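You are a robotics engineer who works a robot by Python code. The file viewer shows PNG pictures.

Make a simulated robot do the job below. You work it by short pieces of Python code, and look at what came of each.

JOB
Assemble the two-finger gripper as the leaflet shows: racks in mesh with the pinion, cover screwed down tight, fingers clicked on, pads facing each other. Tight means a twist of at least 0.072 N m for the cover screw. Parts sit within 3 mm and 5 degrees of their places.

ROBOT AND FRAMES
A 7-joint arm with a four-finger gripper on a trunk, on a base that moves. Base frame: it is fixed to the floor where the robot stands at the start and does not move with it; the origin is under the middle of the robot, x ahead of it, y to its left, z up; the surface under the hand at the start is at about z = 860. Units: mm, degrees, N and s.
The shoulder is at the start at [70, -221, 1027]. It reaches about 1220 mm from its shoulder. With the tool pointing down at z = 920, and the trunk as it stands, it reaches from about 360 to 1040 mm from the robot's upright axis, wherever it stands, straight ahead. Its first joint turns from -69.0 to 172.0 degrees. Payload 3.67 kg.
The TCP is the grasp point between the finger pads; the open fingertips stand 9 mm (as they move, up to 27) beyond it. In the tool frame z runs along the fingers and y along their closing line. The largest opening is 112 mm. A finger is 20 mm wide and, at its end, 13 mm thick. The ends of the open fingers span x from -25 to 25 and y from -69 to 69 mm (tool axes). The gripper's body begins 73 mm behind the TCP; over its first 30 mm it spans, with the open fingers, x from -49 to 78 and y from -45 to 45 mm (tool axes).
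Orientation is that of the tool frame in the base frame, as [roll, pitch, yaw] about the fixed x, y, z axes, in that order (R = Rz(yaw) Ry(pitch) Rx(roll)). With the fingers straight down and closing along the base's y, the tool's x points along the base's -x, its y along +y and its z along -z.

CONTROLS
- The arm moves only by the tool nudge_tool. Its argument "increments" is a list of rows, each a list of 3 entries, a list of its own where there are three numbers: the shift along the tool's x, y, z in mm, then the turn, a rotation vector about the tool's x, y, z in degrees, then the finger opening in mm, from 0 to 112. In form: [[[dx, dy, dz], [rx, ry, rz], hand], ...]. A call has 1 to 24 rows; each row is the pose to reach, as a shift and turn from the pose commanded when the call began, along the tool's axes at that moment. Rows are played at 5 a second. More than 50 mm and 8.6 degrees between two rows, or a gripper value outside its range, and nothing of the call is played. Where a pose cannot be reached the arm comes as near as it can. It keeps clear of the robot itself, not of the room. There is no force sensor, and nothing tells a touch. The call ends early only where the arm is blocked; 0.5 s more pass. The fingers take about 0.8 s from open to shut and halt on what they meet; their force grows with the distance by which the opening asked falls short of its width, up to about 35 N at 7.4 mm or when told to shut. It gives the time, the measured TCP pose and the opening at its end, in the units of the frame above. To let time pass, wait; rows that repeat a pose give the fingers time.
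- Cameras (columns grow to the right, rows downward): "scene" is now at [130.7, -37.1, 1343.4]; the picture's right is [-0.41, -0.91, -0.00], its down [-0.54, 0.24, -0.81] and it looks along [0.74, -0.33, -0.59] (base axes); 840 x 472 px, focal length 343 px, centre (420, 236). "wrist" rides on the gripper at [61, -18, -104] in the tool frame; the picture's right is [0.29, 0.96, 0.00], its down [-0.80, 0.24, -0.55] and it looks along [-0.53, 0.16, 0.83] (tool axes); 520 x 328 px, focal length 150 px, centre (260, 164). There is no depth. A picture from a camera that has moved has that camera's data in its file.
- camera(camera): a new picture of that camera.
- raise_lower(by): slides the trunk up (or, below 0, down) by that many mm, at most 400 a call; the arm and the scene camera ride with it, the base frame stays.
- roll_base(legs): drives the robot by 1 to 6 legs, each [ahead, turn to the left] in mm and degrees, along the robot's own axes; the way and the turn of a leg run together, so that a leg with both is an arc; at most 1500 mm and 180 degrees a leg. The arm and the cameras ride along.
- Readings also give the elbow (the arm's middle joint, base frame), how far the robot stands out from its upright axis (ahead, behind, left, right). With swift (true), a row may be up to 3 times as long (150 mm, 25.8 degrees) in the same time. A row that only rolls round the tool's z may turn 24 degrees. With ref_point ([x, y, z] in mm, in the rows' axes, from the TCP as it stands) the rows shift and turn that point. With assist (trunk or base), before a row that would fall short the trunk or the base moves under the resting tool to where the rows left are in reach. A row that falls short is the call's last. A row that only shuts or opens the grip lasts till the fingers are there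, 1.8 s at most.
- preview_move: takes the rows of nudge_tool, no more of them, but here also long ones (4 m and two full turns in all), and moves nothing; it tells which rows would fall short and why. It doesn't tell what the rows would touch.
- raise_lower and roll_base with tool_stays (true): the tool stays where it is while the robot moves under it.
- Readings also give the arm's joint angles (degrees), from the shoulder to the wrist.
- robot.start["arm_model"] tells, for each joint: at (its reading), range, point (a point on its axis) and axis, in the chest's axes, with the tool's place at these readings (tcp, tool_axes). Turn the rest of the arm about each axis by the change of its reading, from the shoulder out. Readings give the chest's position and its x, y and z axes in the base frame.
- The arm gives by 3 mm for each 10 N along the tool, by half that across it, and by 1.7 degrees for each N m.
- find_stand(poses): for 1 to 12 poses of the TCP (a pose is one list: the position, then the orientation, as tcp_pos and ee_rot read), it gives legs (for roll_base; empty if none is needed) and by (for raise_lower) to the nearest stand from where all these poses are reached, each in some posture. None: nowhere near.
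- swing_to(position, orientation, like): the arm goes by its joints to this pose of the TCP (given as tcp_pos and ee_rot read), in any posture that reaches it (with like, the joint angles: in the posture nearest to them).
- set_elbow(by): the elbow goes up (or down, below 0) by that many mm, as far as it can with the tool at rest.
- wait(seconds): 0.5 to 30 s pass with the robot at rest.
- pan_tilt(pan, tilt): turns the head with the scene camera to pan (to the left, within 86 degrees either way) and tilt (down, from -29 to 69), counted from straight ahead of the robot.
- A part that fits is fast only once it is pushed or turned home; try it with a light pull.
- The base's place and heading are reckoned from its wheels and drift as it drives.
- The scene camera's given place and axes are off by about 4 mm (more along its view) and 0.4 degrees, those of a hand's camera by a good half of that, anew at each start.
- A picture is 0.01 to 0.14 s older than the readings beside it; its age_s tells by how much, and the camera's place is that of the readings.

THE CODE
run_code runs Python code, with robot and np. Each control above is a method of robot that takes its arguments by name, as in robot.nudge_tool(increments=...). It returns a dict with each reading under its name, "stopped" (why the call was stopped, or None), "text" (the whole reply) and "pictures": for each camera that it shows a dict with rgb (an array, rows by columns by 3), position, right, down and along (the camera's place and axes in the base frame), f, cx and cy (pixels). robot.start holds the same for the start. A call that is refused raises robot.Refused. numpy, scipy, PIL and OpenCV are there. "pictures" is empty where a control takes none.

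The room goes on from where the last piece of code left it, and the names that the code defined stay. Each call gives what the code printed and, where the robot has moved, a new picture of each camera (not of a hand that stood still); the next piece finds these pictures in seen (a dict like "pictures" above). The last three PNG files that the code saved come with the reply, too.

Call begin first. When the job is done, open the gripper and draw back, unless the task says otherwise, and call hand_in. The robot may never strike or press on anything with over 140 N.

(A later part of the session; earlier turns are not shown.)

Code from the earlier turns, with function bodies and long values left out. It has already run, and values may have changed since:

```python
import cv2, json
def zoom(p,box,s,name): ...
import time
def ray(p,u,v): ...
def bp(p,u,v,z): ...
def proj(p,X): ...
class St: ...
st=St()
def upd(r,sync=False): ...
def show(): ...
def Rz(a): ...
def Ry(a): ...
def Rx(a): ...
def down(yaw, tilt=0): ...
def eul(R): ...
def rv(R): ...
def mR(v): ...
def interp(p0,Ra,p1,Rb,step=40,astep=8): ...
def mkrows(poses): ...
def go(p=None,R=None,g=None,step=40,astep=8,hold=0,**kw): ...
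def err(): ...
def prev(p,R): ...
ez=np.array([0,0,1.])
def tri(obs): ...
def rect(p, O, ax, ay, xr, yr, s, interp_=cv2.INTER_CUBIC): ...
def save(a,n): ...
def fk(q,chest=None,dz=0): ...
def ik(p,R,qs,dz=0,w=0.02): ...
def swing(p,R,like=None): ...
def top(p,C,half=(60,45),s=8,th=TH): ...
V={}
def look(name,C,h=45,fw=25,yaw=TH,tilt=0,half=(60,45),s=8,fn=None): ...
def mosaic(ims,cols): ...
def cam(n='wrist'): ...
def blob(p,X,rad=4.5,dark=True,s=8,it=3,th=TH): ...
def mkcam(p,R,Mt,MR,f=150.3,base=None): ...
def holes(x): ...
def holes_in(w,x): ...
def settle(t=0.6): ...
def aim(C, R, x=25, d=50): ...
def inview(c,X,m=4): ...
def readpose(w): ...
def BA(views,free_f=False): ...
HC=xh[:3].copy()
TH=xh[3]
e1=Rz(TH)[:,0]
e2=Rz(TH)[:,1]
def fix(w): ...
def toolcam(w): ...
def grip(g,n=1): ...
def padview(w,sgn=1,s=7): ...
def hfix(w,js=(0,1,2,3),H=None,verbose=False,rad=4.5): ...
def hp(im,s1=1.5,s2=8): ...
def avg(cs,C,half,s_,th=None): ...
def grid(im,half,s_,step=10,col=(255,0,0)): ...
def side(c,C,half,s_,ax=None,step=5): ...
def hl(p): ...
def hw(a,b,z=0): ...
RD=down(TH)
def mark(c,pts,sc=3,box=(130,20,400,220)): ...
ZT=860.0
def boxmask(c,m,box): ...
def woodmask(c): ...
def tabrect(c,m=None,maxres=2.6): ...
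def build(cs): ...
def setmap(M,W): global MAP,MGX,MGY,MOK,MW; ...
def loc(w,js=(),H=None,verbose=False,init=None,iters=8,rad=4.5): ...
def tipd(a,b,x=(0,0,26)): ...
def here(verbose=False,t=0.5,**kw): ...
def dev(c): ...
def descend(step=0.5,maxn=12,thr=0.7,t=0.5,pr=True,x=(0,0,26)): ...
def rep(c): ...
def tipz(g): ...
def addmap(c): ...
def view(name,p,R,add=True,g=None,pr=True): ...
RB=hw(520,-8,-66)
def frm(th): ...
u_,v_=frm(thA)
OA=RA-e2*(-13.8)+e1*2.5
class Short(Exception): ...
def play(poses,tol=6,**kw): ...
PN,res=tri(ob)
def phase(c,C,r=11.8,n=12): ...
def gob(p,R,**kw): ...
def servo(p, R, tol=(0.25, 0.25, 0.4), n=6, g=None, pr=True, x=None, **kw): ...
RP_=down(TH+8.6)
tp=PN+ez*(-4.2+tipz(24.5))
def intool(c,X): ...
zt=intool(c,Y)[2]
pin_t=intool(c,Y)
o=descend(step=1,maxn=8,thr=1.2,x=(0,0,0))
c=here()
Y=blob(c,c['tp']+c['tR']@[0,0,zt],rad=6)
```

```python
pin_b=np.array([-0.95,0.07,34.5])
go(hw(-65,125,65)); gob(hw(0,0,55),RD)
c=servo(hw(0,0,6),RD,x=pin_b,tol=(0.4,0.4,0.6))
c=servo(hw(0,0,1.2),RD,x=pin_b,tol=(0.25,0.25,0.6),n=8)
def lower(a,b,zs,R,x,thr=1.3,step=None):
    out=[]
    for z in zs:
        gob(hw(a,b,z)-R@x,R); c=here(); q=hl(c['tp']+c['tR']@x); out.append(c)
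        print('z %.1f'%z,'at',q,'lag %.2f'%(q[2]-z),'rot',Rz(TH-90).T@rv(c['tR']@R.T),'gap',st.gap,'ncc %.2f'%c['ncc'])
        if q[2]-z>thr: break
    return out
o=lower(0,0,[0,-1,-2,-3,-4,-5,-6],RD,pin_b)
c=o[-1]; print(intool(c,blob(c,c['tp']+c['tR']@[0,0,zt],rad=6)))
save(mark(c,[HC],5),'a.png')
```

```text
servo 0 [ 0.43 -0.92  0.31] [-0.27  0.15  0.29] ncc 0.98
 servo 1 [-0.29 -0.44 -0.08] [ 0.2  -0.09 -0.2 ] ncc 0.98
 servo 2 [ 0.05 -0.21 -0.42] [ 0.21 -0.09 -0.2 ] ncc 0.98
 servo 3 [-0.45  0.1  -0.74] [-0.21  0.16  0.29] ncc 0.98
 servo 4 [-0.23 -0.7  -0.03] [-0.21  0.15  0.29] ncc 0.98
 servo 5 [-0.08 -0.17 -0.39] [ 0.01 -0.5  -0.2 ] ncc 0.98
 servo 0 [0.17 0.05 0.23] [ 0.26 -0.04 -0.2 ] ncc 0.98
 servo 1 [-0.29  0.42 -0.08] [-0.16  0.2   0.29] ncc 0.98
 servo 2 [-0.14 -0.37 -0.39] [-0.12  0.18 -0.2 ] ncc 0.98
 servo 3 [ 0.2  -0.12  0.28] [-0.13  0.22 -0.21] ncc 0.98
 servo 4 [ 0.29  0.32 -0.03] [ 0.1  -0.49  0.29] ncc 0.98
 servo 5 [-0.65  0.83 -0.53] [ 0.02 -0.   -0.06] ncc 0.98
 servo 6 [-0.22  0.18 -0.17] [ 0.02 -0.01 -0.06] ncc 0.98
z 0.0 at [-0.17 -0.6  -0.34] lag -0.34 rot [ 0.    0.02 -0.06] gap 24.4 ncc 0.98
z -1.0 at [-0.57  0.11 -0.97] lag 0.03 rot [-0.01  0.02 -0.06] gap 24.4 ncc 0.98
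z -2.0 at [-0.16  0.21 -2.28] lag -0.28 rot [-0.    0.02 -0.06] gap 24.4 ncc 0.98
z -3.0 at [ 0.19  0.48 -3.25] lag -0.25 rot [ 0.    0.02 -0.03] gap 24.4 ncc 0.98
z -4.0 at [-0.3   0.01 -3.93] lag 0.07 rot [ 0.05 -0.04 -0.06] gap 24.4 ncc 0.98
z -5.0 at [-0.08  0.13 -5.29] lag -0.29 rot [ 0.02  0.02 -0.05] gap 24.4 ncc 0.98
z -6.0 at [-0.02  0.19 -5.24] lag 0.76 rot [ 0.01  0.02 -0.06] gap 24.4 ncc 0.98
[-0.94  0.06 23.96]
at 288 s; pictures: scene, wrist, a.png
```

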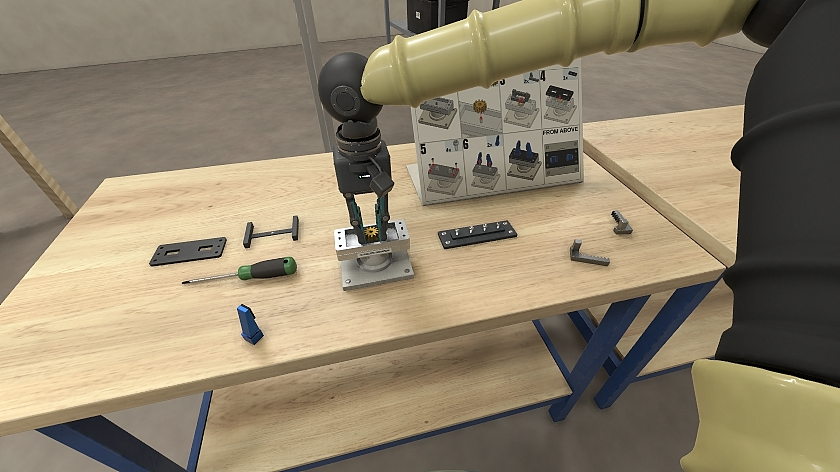

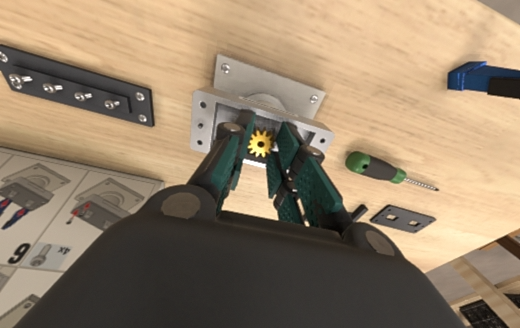

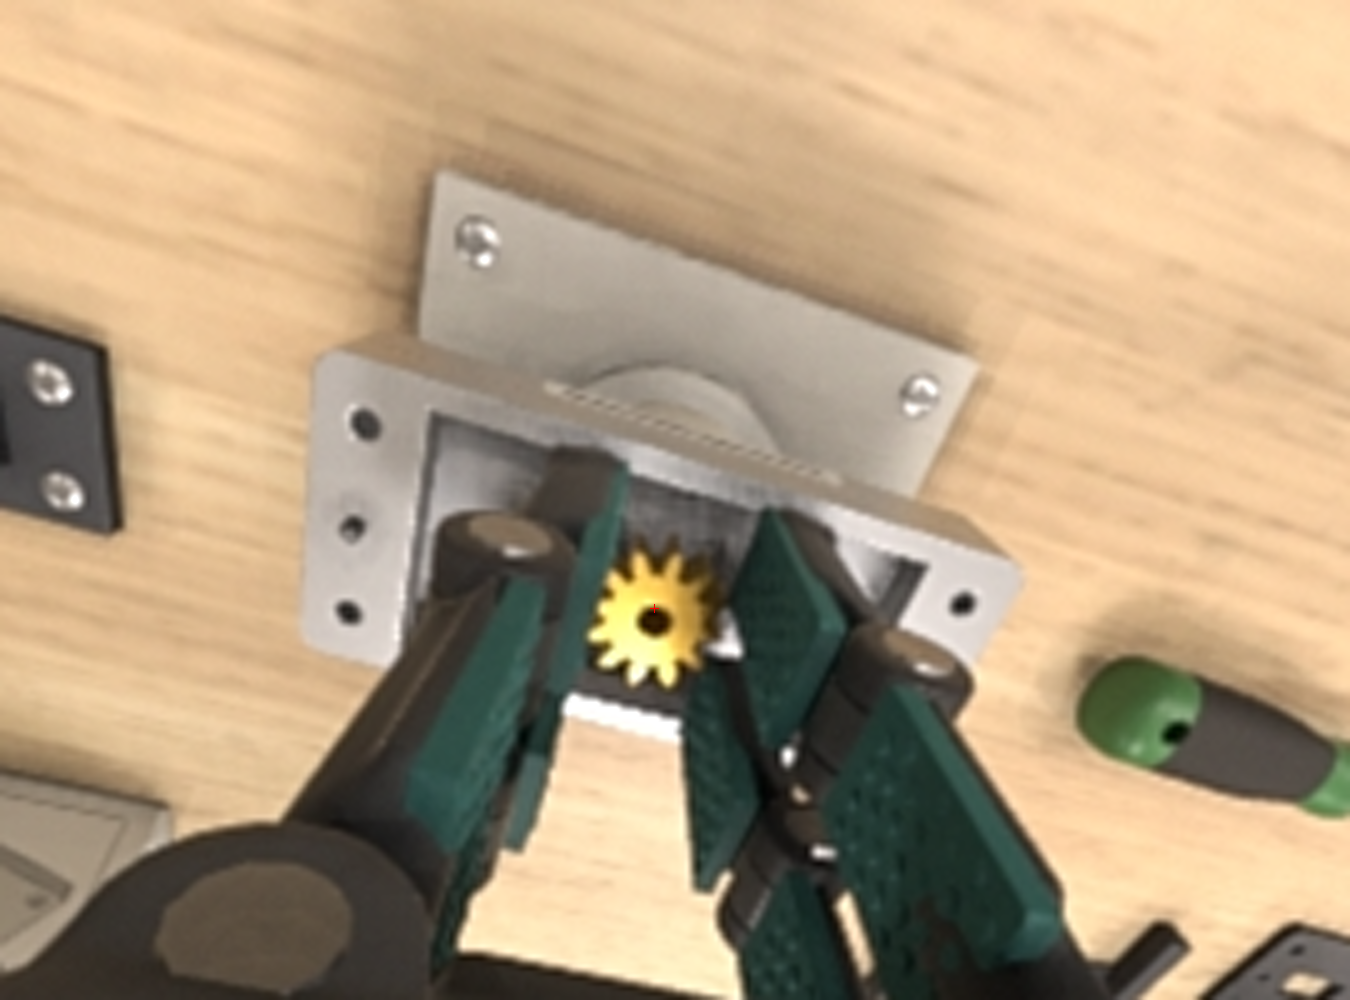

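```python
o=lower(0,0,[-6.5],RD,pin_b)
grip(36); settle(0.5); go(st.cp+ez*25,step=10); grip(112)
V['pn2']=[]
for tilt,roll,x,d in [(0,0,45,40),(25,0,15,45),(0,-22,25,60)]:
    R=down(TH,tilt)@Rx(roll); view('pn2',aim(HC,R,x,d),R,add=False)
for c in V['pn2']: print(phase(c,HC-ez*2.5))
save(np.vstack([grid(top(c,HC-ez*2.5,(50,25),9),(50,25),9,5) for c in V['pn2']]),'a.png')
```

```text
z -6.5 at [ 0.27  0.33 -6.59] lag -0.09 rot [-0.    0.04 -0.05] gap 24.4 ncc 0.98
pn2 dev [-1.21 -0.71 -0.95] [ 0.25 -0.02 -0.48] d [0.45 0.81 0.54] sd [0.1  0.15 0.07] ncc 0.89 [128.8, 31.4, 62.8, 111.4, -60.9, -75.1, 69.2]
pn2 dev [-0.31 -1.6  -1.52] [ 0.19 -0.04 -0.23] d [0.04 0.18 0.39] sd [0.16 0.19 0.13] ncc 0.96 [138.2, 32.8, 59.6, 129.9, -85.6, -65.1, 91.7]
pn2 dev [ 0.17 -0.74 -1.37] [ 0.4   0.02 -0.26] d [-0.56  0.06 -0.44] sd [0.16 0.17 0.1 ] ncc 0.95 [125.8, 45.6, 67.1, 117.6, -57.2, -62.5, 63.3]
(np.float64(0.54446588309503), np.float64(16.296348927288392))
(np.float64(12.95054822865495), np.float64(2.4021513047609115))
(np.float64(0.682122506827909), np.float64(8.084778599471488))
at 298 s; pictures: scene, wrist, a.png
```

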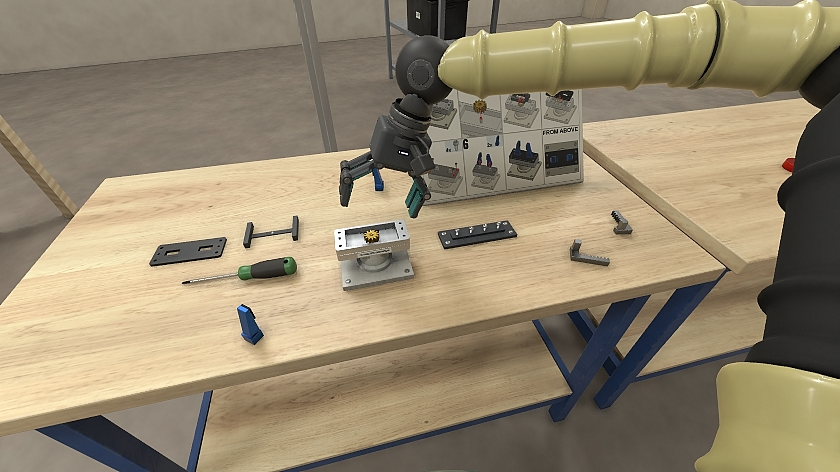

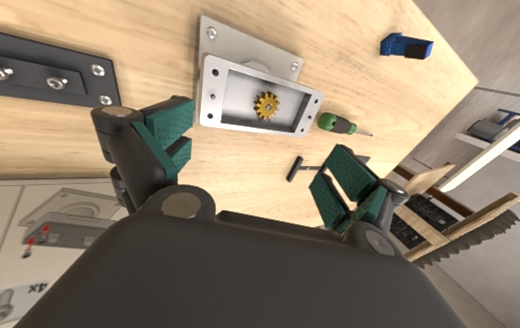

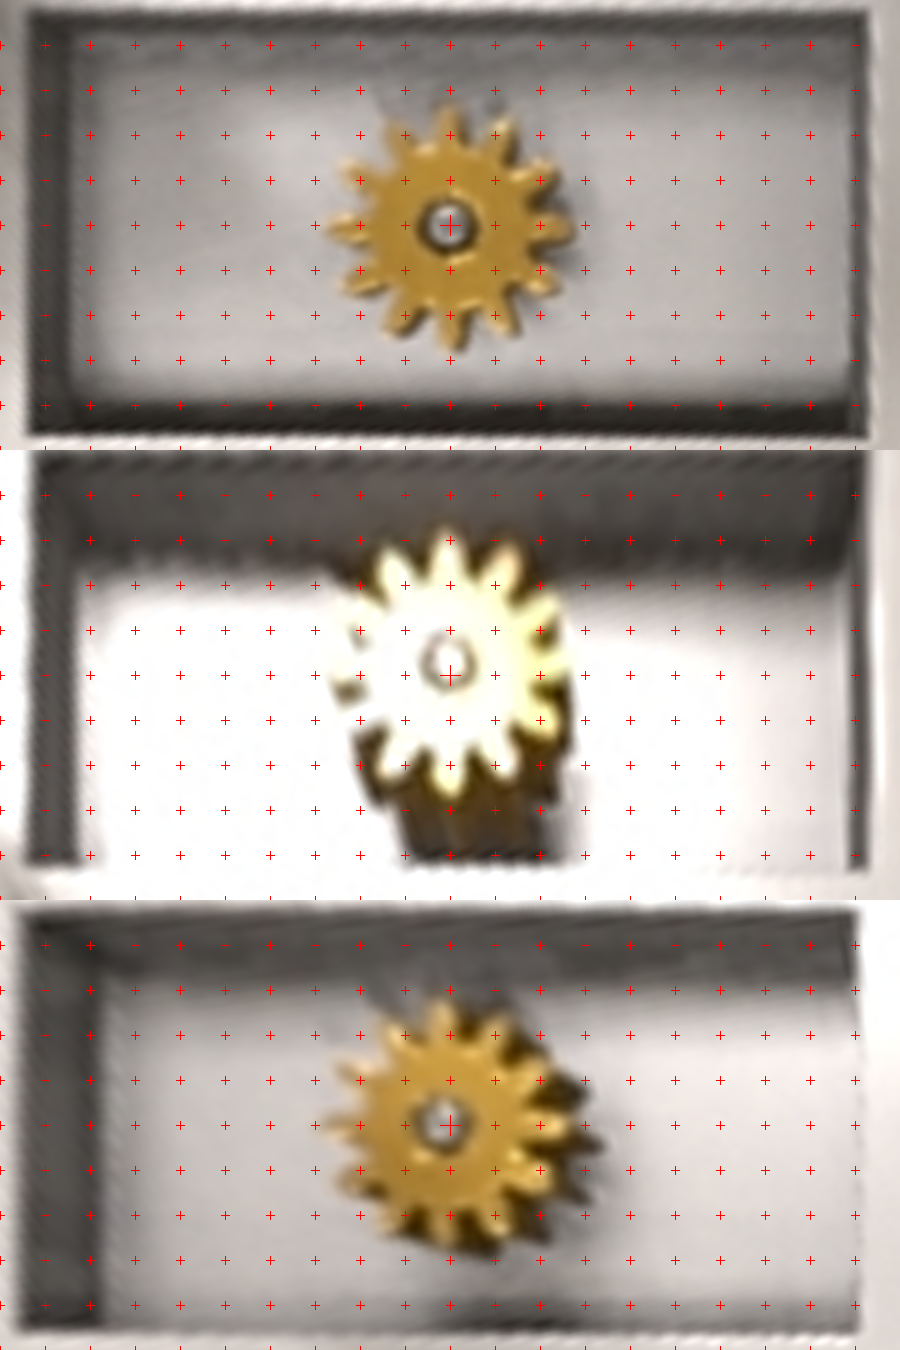

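```python
def prism(poly,z0,z1,cls,top=True):
    # poly counter-clockwise; returns faces (class, points, normal)
    poly=np.array(poly,float); F=[]
    for i in range(len(poly)):
        a,b=poly[i],poly[(i+1)%len(poly)]; n=np.array([b[1]-a[1],a[0]-b[0],0]); n/=np.linalg.norm(n)+1e-9
        F.append((cls+'s%d'%(int(round(np.degrees(np.arctan2(n[1],n[0]))/45))%8),np.array([[*a,z0],[*b,z0],[*b,z1],[*a,z1]]),n))
    T=[(cls+'t',np.c_[poly,np.full(len(poly),z1)],ez)] if top else []
    return F,T
def rackmodel(P_):
    vb,vr,vt,u0,u1,va,ue,t0,hb,pu,pv,hp_=P_
    poly=[(u0,-vb),(ue,-vb),(ue,-vr)]
    for k in range(8,-1,-1):
        t=t0+6.2832*k; poly+=[(t+2.25,-vr),(t+0.65,-vt),(t-0.65,-vt),(t-2.25,-vr)]
    poly+=[(u1,-vr),(u1,va),(u0,va)]
    return [prism(poly,0,hb,'b'),prism([(-pu,-pv),(pu,-pv),(pu,pv),(-pu,pv)],hb,hp_,'p')]
SS=6
def render(c,model,O,Rm,box):
    x0,y0,x1,y1=box; ID=np.zeros(((y1-y0)*SS,(x1-x0)*SS),np.uint8); names={'bg':0}; o=Rm.T@(c['position']-O)
    for F,T in model:
        F=[f for f in F if (o-f[1][0])@f[2]>0]; F.sort(key=lambda f:-np.linalg.norm(f[1].mean(0)-o))
        for n,pts,_ in F+[t for t in T if (o-t[1][0])@t[2]>0]:
            uv=(proj(c,O+pts@Rm.T)-[x0,y0])*SS-0.5
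            cv2.fillPoly(ID,[np.round(uv*16).astype(np.int32)],names.setdefault(n,len(names)),shift=4)
    out={}
    for n,i in names.items():
        out[n]=cv2.GaussianBlur(cv2.resize((ID==i).astype(np.float32),None,fx=1/SS,fy=1/SS,interpolation=cv2.INTER_AREA),(0,0),0.55)
    return out
def bbox(c,model,O,Rm,m=5):
    uv=np.vstack([proj(c,O+f[1]@Rm.T) for F,T in model for f in F+T]); lo=np.floor(uv.min(0)-m).astype(int); hi=np.ceil(uv.max(0)+m).astype(int)
    return max(lo[0],0),max(lo[1],0),min(hi[0],c['rgb'].shape[1]),min(hi[1],c['rgb'].shape[0])
def hpf(x): return x-0.85*cv2.GaussianBlur(x,(0,0),2.0)
class Fit:
    def __init__(s,cs,fun,masks=None): s.cs=cs; s.fun=fun; s.masks=masks
    def prep(s,x):
        s.d=[]
        for i,c in enumerate(s.cs):
            m,O,Rm=s.fun(x,i); box=bbox(c,m,O,Rm); W=render(c,m,O,Rm,box)
            roi=cv2.dilate((W['bg']<0.6).astype(np.uint8),np.ones((5,5),np.uint8))>0
            if s.masks is not None and s.masks[i] is not None: roi&=s.masks[i][box[1]:box[3],box[0]:box[2]]>0
            I=c['rgb'][box[1]:box[3],box[0]:box[2]].astype(np.float32); I=hpf(I)[roi]
            s.d.append((box,roi,I))
    def one(s,x,i,img=False):
        c=s.cs[i]; box,roi,I=s.d[i]; m,O,Rm=s.fun(x,i); W=render(c,m,O,Rm,box); h,w=roi.shape
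        yy,xx=np.mgrid[0:h,0:w].astype(np.float32); xx=(xx-w/2)/20; yy=(yy-h/2)/20; B=[]
        for n,a in W.items():
            B.append(a)
            if n=='bg' or n.endswith('t'): B+=[a*xx,a*yy]
        A=np.stack([hpf(b)[roi] for b in B],1).astype(float); co=np.linalg.solve(A.T@A+1e-3*np.eye(A.shape[1]),A.T@I)
        if img: return np.clip(np.stack(B,-1)@co,0,255).astype(np.uint8)
        return (A@co-I).ravel()
    def run(s,x,steps,iters=6,prior=None,pr=False):
        x=np.array(x,float); steps=np.array(steps,float); fr=np.nonzero(steps)[0]; x00=x.copy()
        for it in range(iters):
            if it in (0,2): s.prep(x)
            rs=[s.one(x,i) for i in range(len(s.cs))]; sg=np.concatenate([np.full(len(r),1.48*np.median(abs(r))) for r in rs]); r=np.concatenate(rs)/sg
            R_=lambda x:np.concatenate([s.one(x,i) for i in range(len(s.cs))])/sg
            J=np.stack([(R_(x+np.eye(len(x))[k]*steps[k])-R_(x-np.eye(len(x))[k]*steps[k]))/(2*steps[k]) for k in fr],1)
            w=1/(1+(r/2.5)**2); A=J.T@(J*w[:,None])+np.diag(1/(steps[fr]*3)**2); d=-np.linalg.solve(A,J.T@(w*r)); x[fr]+=d*1.3
            if pr: print(it,x)
        s.x=x; s.sd=np.sqrt(np.diag(np.linalg.inv(A)))*3; return x
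    def pic(s,sc=6,cols=5,size=(300,300)):
        out=[]
        for i,c in enumerate(s.cs):
            box=s.d[i][0]; im=cv2.resize(c['rgb'][box[1]:box[3],box[0]:box[2]],None,fx=sc,fy=sc,interpolation=cv2.INTER_CUBIC); m,O,Rm=s.fun(s.x,i)
            for F,T in m:
                for t in T: cv2.polylines(im,[np.round(((proj(c,O+t[1]@Rm.T)-box[:2])*sc-0.5)*16).astype(np.int32)],True,(255,0,0),1,cv2.LINE_AA,shift=4)
            z=np.zeros((size[1],size[0],3),np.uint8); im=im[:size[1],:size[0]]; z[:im.shape[0],:im.shape[1]]=im; out.append(z)
        return mosaic(out,cols)
def Rh(ang): # part axes (u,v,z), ang from the housing's 'right'
    return Rz(TH-90+ang)
pa=hl(OA+u_*6.5+v_*22.3); thB=79.5; OB=hl(RB)+[17.2,-35,0]; pb=OB[:2]+(Rz(thB)@[6.5,22.3,0])[:2]
x0=np.r_[pa[:2],-27.5,pb,thB, 22.8,14.5,10.2,-6.5,6.5,8,61.5,9.2,10.3,5.5,6,32.5]
def fun(x,i):
    k=0 if i<5 else 3; return rackmodel(x[6:]),hw(x[k],x[k+1],ZT-HC[2]),Rh(x[k+2])
F=Fit(V['rA']+V['rB'],fun); t0=time.time()
x=F.run(x0,[.2]*6+[0]*12,4); x=F.run(x,[.2]*18,6); print(x0,'\n',x,'\n',F.sd,time.time()-t0); xr=x
save(F.pic(5,4,(360,380)),'a.png')
```

```text
[387.26 -65.72 -27.5  516.46 -32.54  79.5   22.8   14.5   10.2   -6.5    6.5    8.    61.5    9.2   10.3    5.5    6.    32.5 ] 
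 [387.52 -65.45 -27.66 516.   -32.3   78.64  22.71  14.69  10.46  -6.42   6.58   9.43  60.74   9.03  11.53   5.46   5.57  31.84] 
 [0.02 0.03 0.03 0.02 0.02 0.03 0.02 0.04 0.04 0.03 0.04 0.06 0.04 0.02 0.02 0.02 0.02 0.04] 14.292436599731445
at 298 s; pictures: a.png
```

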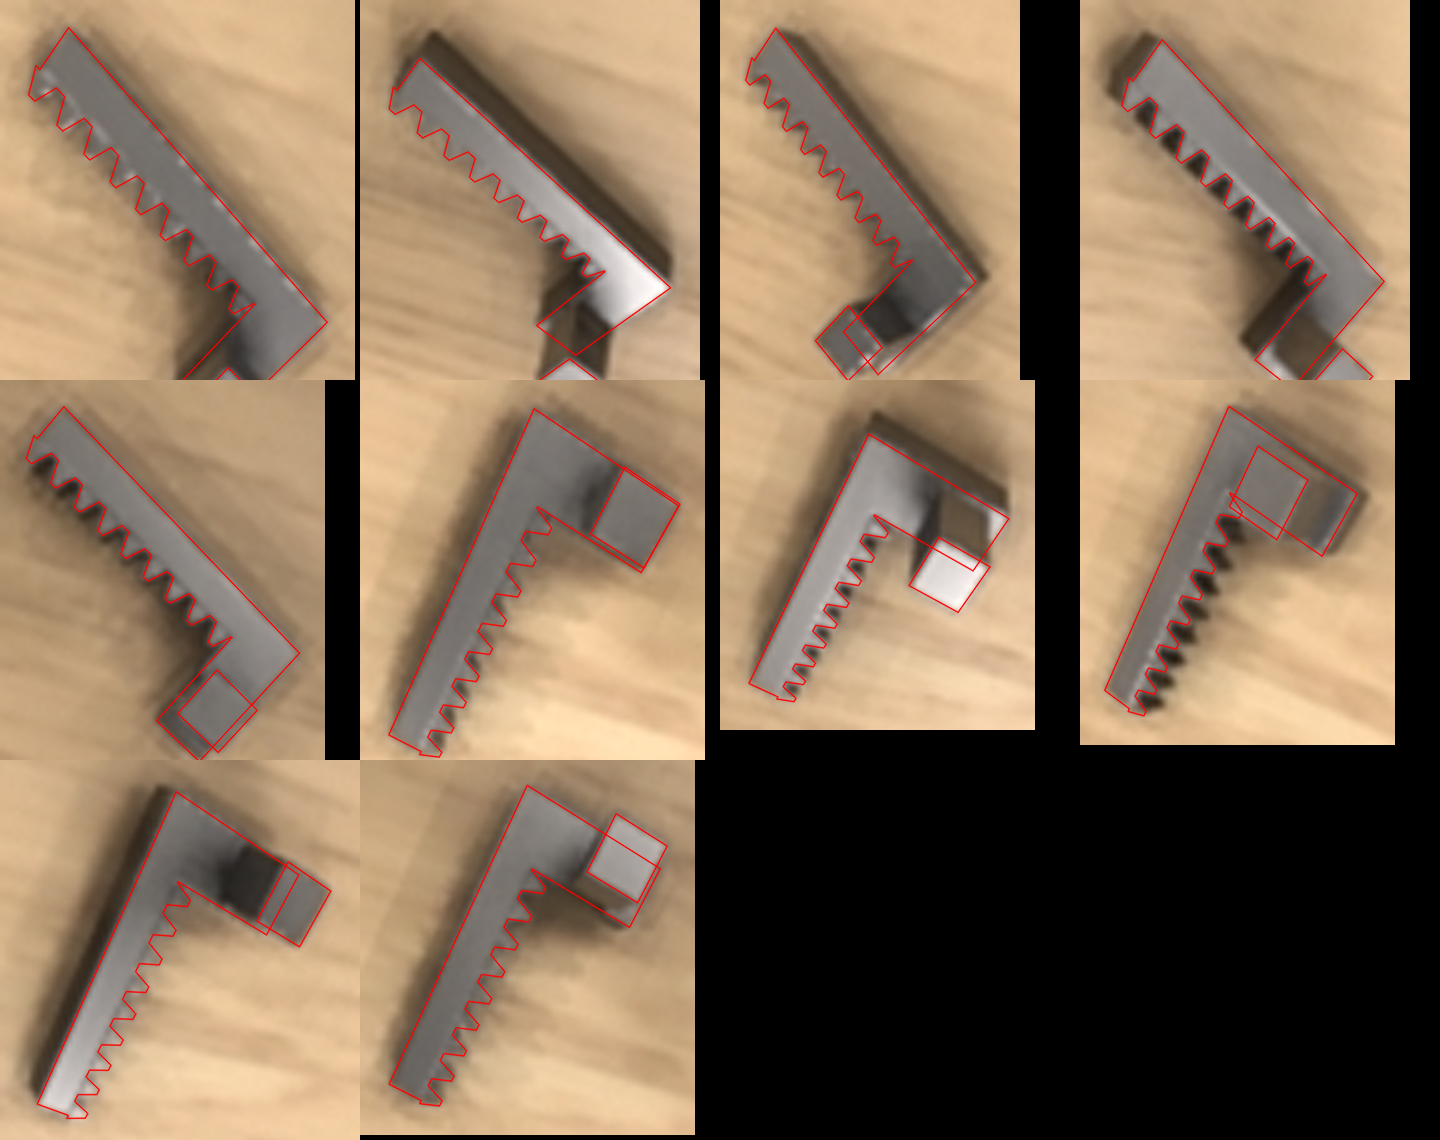

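```python
RK=xr[6:].copy(); RKM=rackmodel(RK)
def servo(p,R,tol=(0.3,0.3,0.4),n=6,g=None,pr=True,x=None,rtol=0.3,**kw):
    x=np.zeros(3) if x is None else np.array(x,float); p=np.array(p,float); pt=p-R@x
    for k in range(n):
        gob(pt,R,g=g,**kw); c=here(); e=hl(c['tp']+c['tR']@x)-hl(p); er=rv(c['tR']@R.T)
        al=(0.6,0.5,0.4,0.35)[min(k,3)]
        st.b=st.b+al*(e[0]*-e2+e[1]*e1+e[2]*ez)
        if pr: print(' servo',k,e,er,'ncc %.2f'%c['ncc'])
        if (abs(e)<tol).all() and abs(er).max()<rtol: break
        st.bR=st.bR+0.45*er*(abs(er)>rtol*0.8)
    return c
go(hw(0,0,70),RD,g=40); go(hw(300,-50,50),RD)
ZB=ZT-HC[2]
OA_=hw(xr[0],xr[1],ZB); RA_=down(TH+xr[2]); rk_x=np.array([15,0,tipz(11)+16])
gob(OA_+ez*40-RA_@rk_x,RA_)
c=servo(OA_+ez*22,RA_,x=rk_x,tol=(0.6,0.6,0.8),g=30)
c=servo(OA_,RA_,x=rk_x,step=8)
def outline(c,m,O,Rm,sc=5,box=(130,20,400,220)):
    im=mark(c,[],sc,box)
    for F,T in m:
        for t in T: cv2.polylines(im,[np.round(((proj(c,O+t[1]@Rm.T)-box[:2])*sc-0.5)*16).astype(np.int32)],True,(255,0,0),1,cv2.LINE_AA,shift=4)
    return im
save(outline(c,RKM,OA_,Rh(xr[2])),'a.png')
```

```text
servo 0 [ 0.01 -1.14 -2.71] [0.2  0.19 0.02] ncc 0.94
 servo 1 [-0.35 -0.75 -0.1 ] [0.19 0.2  0.01] ncc 0.94
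 servo 2 [ 0.36 -0.55  0.42] [0.2  0.2  0.01] ncc 0.94
 servo 0 [ 1.19 -0.37  1.31] [0.19 0.21 0.02] ncc 0.94
 servo 1 [ 0.26 -0.57  0.37] [0.2  0.2  0.02] ncc 0.94
 servo 2 [-0.08 -0.15 -0.1 ] [0.19 0.2  0.01] ncc 0.94
at 309 s; pictures: scene, wrist, a.png
```

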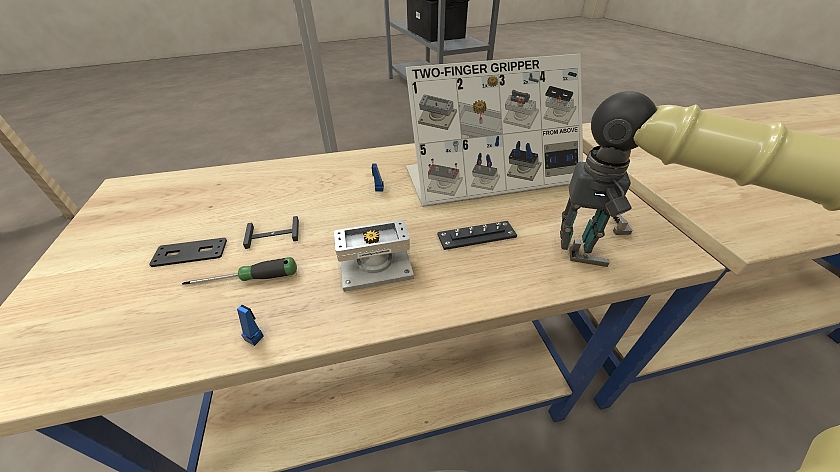

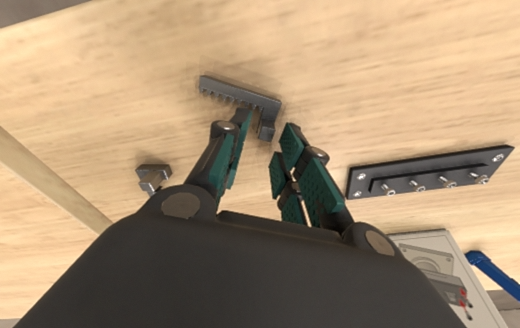

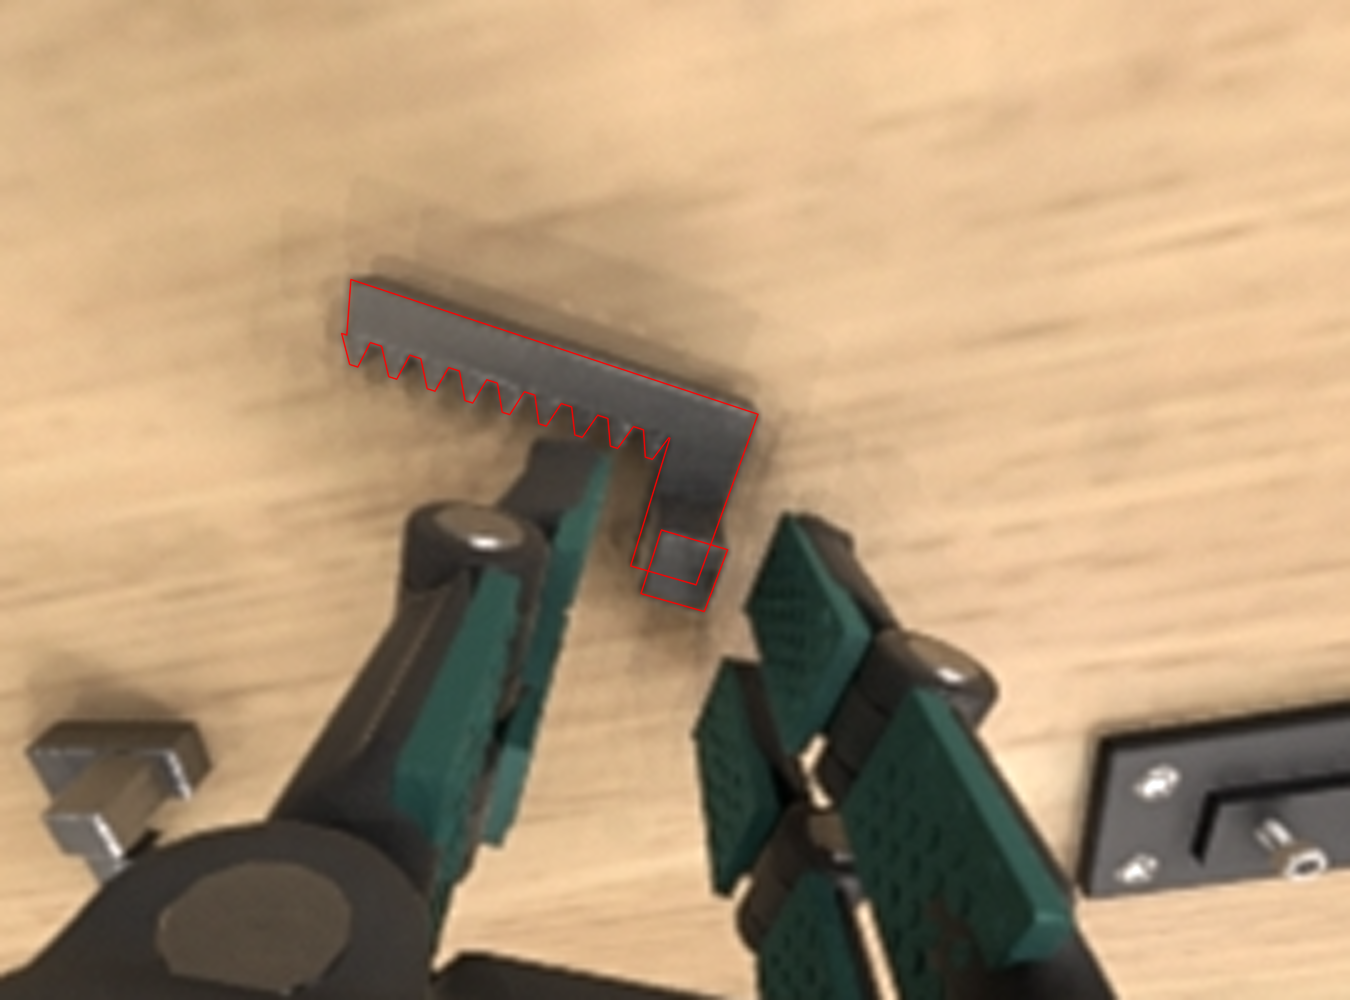

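```python
def gmask(c,g=None,m=1):
    g=c['gap'] if g is None else g; tc=toolcam(c); M=np.ones(c['rgb'].shape[:2],np.uint8); tz=tipz(g)
    for sx in (1,-1):
        for sy in (1,-1):
            for (xa,xb,ya,yb,za,zb) in [(5,25.5,0,13.5,tz-45,tz),(3,29,2,22,tz-55,tz-35),(3,27,2,34,tz-95,tz-45)]:
                pts=np.array([[sx*x,sy*(g/2+y),z] for x in (xa,xb) for y in (ya,yb) for z in (za,zb)])
                cv2.fillConvexPoly(M,cv2.convexHull(np.round(proj(tc,pts)-0.5).astype(np.int32)),0)
    M[185:]=0
    return cv2.erode(M,np.ones((2*m+1,2*m+1),np.uint8))
def fitpose(c,model,O,Rm,free=(1,1,0,0,0,1),iters=5,mask=True):
    fun=lambda x,i:(model,O+Rm@x[:3],Rm@mR(x[3:]))
    F=Fit([c],fun,[gmask(c)] if mask is True else [mask]); x=F.run(np.zeros(6),np.array(free)*[.2,.2,.4,.5,.5,.25],iters)
    _,O2,R2=fun(x,0); return O2,R2,x,F
c0=c
grip(0); c=here(); print('gap',st.gap,'hand moved',hl(c['tp'])-hl(c0['tp']))
O,Rm,x,F=fitpose(c,RKM,OA_,Rh(xr[2])); print(x,F.sd); Ot=intool(c,O); Rt=c['tR'].T@Rm; print(Ot,eul(Rt))
go(st.cp+ez*25,step=8); c=here(); print('gap',st.gap)
O,Rm,x,F=fitpose(c,RKM,c['tp']+c['tR']@Ot,c['tR']@Rt); print(x,F.sd)
O,Rm,x,F=fitpose(c,RKM,c['tp']+c['tR']@Ot,c['tR']@Rt,free=(1,)*6,iters=8); print(x,F.sd)
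save(outline(c,RKM,c['tp']+c['tR']@Ot,c['tR']@Rt),'a.png')
```

```text
gap 12.1 hand moved [-0.4   0.44  0.51]
[-0.8  -0.25  0.    0.    0.    0.55] [0.06 0.04 0.06]
[15.28  0.27 43.39] [-179.71   -0.03  -90.55]
gap 12.1
[ 0.3  0.2  0.   0.   0.  -0.3] [0.03 0.05 0.08]
[ 0.4   0.19 -0.27 -0.1  -0.63 -0.34] [0.05 0.07 0.19 0.24 0.22 0.08]
at 312 s; pictures: scene, wrist, a.png
```

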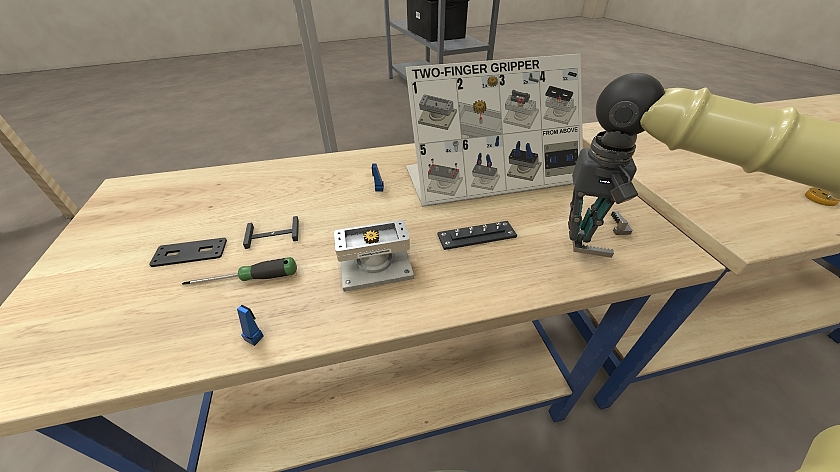

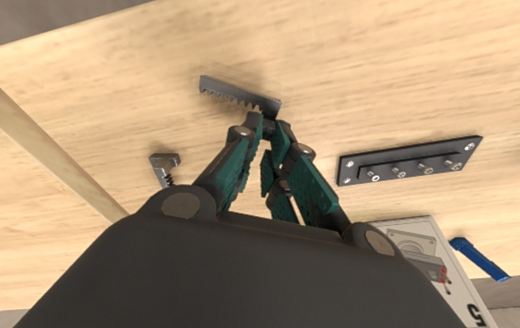

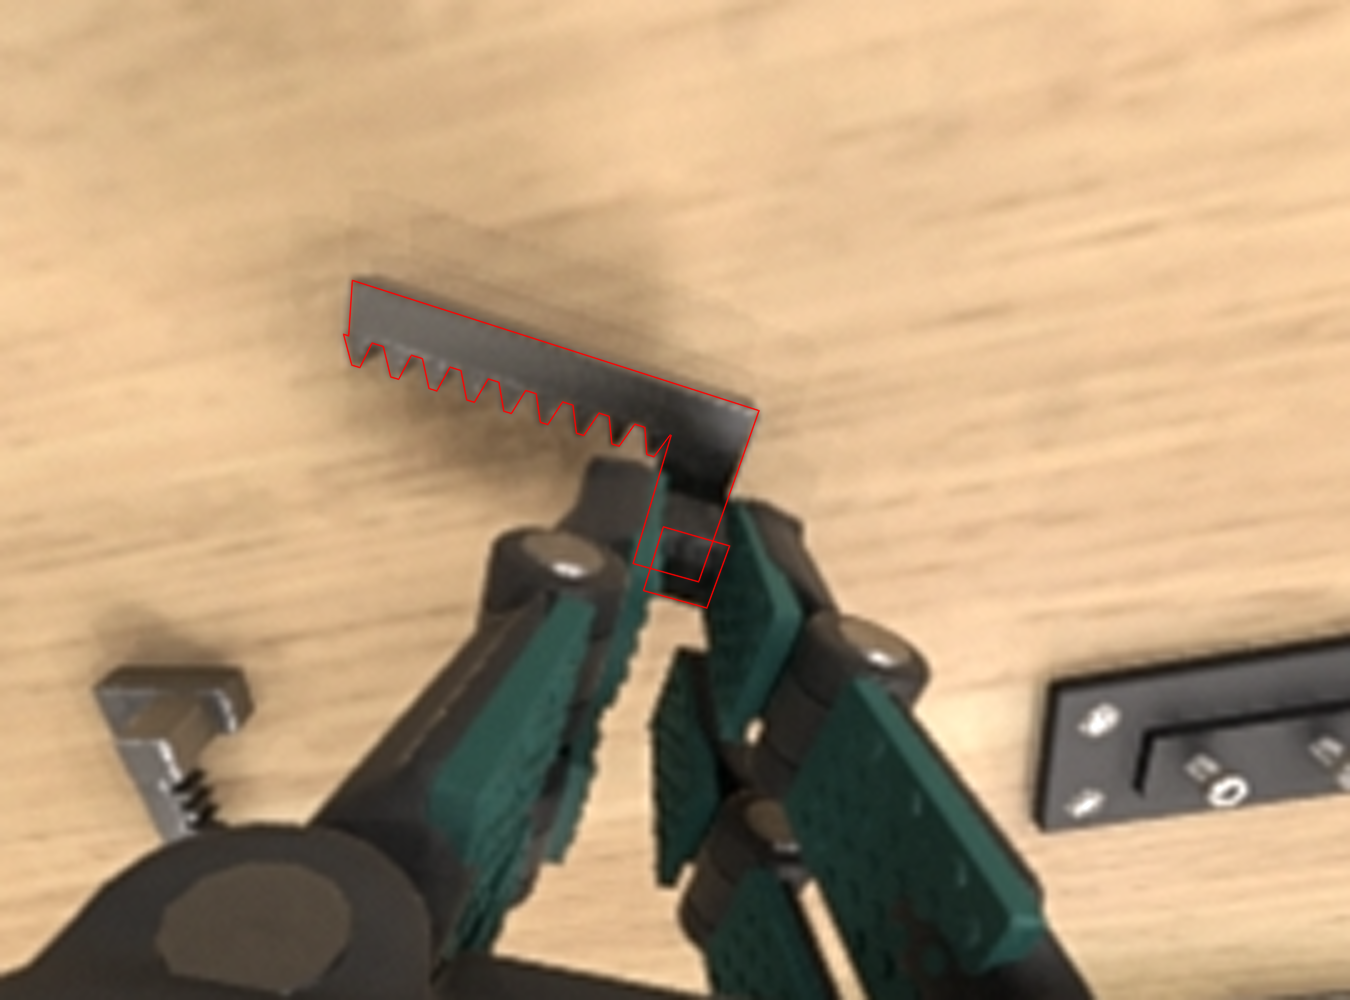

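```python
Ot=Ot+Rt@[0.3,0.2,0]; Rt=Rt@Rz(-0.3)
go(hw(385,-60,75)); R1=Rh(0)@Rt.T
gob(hw(-30.9,0.25,30)-R1@Ot,R1)
c=servo(hw(-30.9,0.25,8),R1,x=Ot,tol=(.5,.5,.8))
c=servo(hw(-30.9,0.25,1.8),R1,x=Ot,tol=(.25,.25,.6),n=8)
O,Rm,x,F=fitpose(c,RKM,c['tp']+c['tR']@Ot,c['tR']@Rt); print(x,F.sd,hl(O),eul(Rh(0).T@Rm))
save(outline(c,RKM,c['tp']+c['tR']@Ot,c['tR']@Rt,8,(170,60,320,180)),'a.png')
```

```text
servo 0 [-0.91  2.5   1.97] [0.05 0.14 0.05] ncc 0.97
 servo 1 [-0.7   1.16 -0.55] [0.06 0.15 0.06] ncc 0.97
 servo 2 [-0.66  0.43 -0.14] [0.05 0.15 0.06] ncc 0.97
 servo 3 [ 0.46 -0.5  -0.75] [0.06 0.15 0.06] ncc 0.97
 servo 4 [-0.29 -0.06 -0.41] [0.05 0.16 0.06] ncc 0.97
 servo 0 [ 0.33 -0.    0.13] [0.06 0.15 0.06] ncc 0.97
 servo 1 [ 0.36 -0.02  0.14] [0.06 0.15 0.06] ncc 0.97
 servo 2 [ 0.32 -0.03  0.13] [0.05 0.15 0.06] ncc 0.97
 servo 3 [ 0.31 -0.03  0.13] [0.05 0.14 0.06] ncc 0.97
 servo 4 [ 0.33 -0.04  0.13] [0.05 0.14 0.06] ncc 0.96
 servo 5 [ 0.33 -0.03  0.11] [0.05 0.15 0.06] ncc 0.97
 servo 6 [-0.59 -0.52 -0.47] [0.06 0.16 0.06] ncc 0.97
 servo 7 [-0.23 -0.32 -0.12] [0.08 0.14 0.06] ncc 0.97
[-0.1  -0.33  0.    0.    0.   -0.64] [0.07 0.04 0.06] [-31.22  -0.41   1.68] [-0.15  0.04 -0.58]
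at 328 s; pictures: scene, wrist, a.png
```

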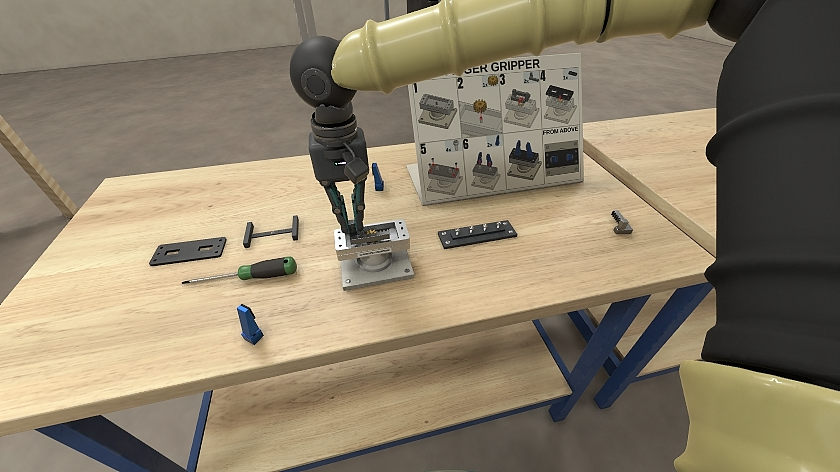

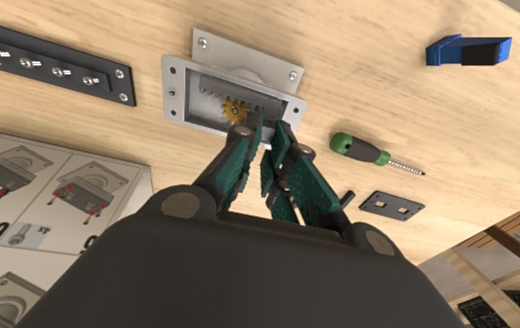

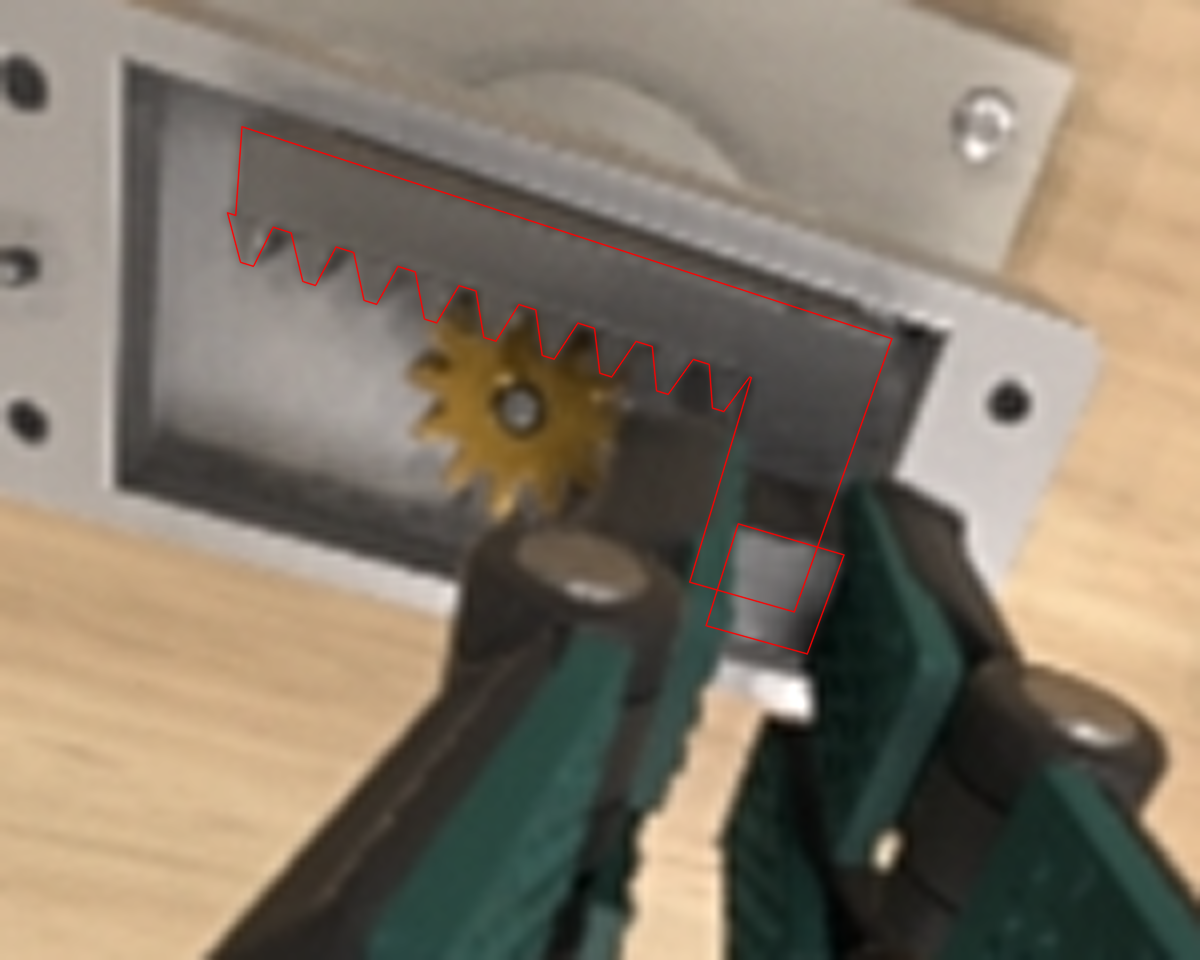

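```python
o=lower(-30.9,0.4,[0.5,-0.8,-2,-3,-4.5,-6,-8,-10,-11.3,-12.5],R1,Ot,thr=1.2)
c=o[-1]; save(outline(c,RKM,c['tp']+c['tR']@Ot,c['tR']@Rt,8,(170,60,320,180)),'a.png')
```

```text
z 0.5 at [-30.6    0.32   0.74] lag 0.24 rot [-0.17  0.01  0.06] gap 12.1 ncc 0.97
z -0.8 at [-30.48  -0.39  -0.86] lag -0.06 rot [-0.16  0.02  0.06] gap 12.1 ncc 0.97
z -2.0 at [-30.52   0.07  -1.74] lag 0.26 rot [-0.16  0.02  0.06] gap 12.1 ncc 0.97
z -3.0 at [-30.29   0.28  -3.37] lag -0.37 rot [-0.17  0.01  0.06] gap 12.1 ncc 0.97
z -4.5 at [-31.19  -0.24  -3.97] lag 0.53 rot [-0.15  0.02  0.06] gap 12.1 ncc 0.97
z -6.0 at [-30.9    0.02  -5.62] lag 0.38 rot [-0.16  0.01  0.06] gap 12.1 ncc 0.97
z -8.0 at [-30.59   0.26  -7.19] lag 0.81 rot [-0.17  0.02  0.06] gap 12.1 ncc 0.97
z -10.0 at [-30.53  -0.45  -9.8 ] lag 0.20 rot [-0.13  0.02  0.1 ] gap 12.1 ncc 0.97
z -11.3 at [-30.24  -0.25 -11.41] lag -0.11 rot [-0.14  0.02  0.06] gap 12.1 ncc 0.97
z -12.5 at [-30.93  -0.07 -12.47] lag 0.03 rot [-0.18 -0.    0.05] gap 12.1 ncc 0.97
at 337 s; pictures: scene, wrist, a.png
```

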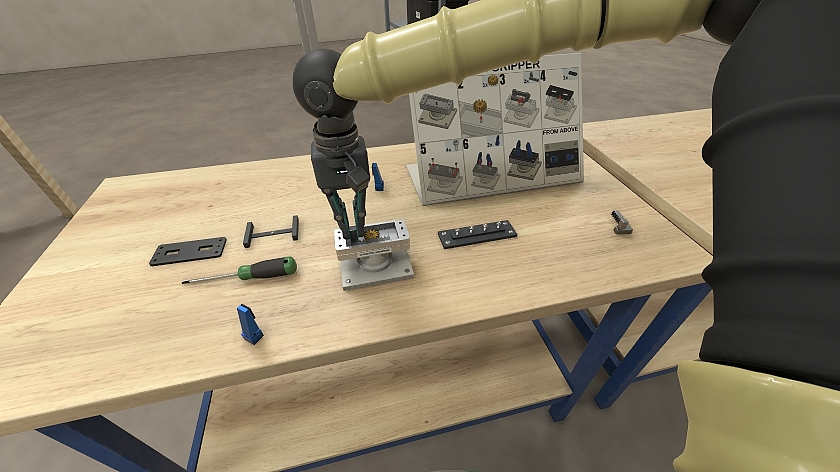

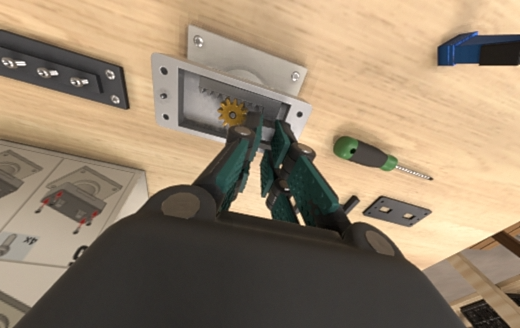

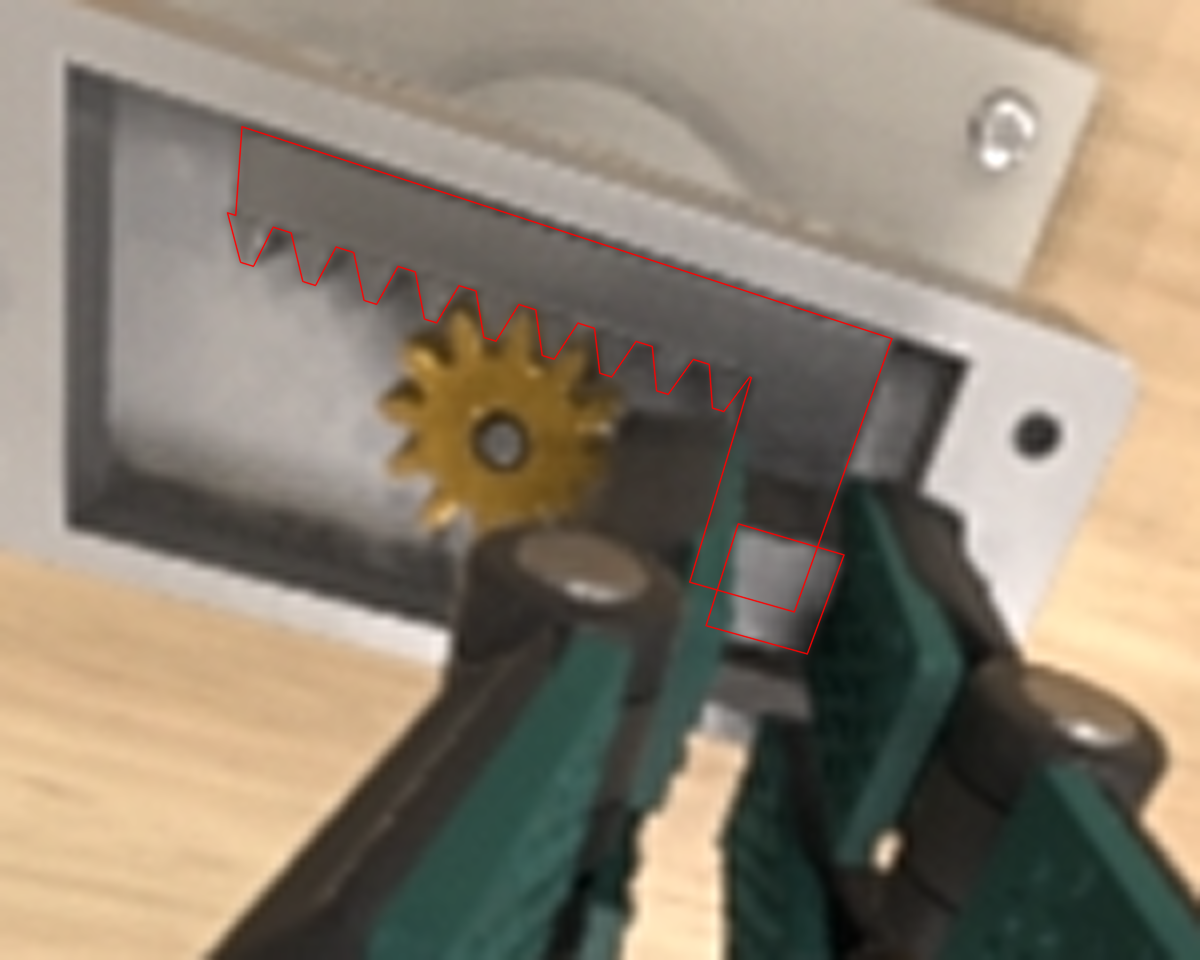

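```python
o=lower(-31,0.1,[-13.3,-14],R1,Ot,thr=0.8)
grip(26); settle(0.5); go(st.cp+ez*28,step=10); grip(80)
c=view('chk',aim(HC,RD,48,55),RD,add=False); print(phase(c,HC-ez*1.3))
def topoutline(c,C,half,s_,items):
    im=grid(top(c,C,half,s_),half,s_,5)
    for m,O,Rm in items:
        for F,T in m:
            for t in T:
                X=O+t[1]@Rm.T; Y=np.array([bp(c,*uv,C[2]) for uv in proj(c,X)])-C
                cv2.polylines(im,[np.round(np.c_[(-Y@e2+half[0])*s_,(half[1]-Y@e1)*s_]*16).astype(np.int32)],True,(0,255,0),1,cv2.LINE_AA,shift=4)
    return im
save(topoutline(c,HC-ez*1.1,(55,28),13,[(RKM,hw(-31,0,-12.6),Rh(0))]),'a.png')
```

```text
z -13.3 at [-30.85  -0.51 -12.51] lag 0.79 rot [-0.08 -0.05  0.16] gap 12.1 ncc 0.97
z -14.0 at [-30.82  -0.51 -12.51] lag 1.49 rot [-0.17 -0.02  0.13] gap 12.1 ncc 0.97
chk dev [ 0.4   0.91 -1.19] [ 0.24 -0.01 -0.13] d [0.01 0.11 0.23] sd [0.11 0.15 0.07] ncc 0.94 [128.8, 31.7, 63.9, 110.2, -60.4, -76.8, 68.1]
(np.float64(0.497280804442819), np.float64(16.08246352446417))
at 343 s; pictures: scene, wrist, a.png
```

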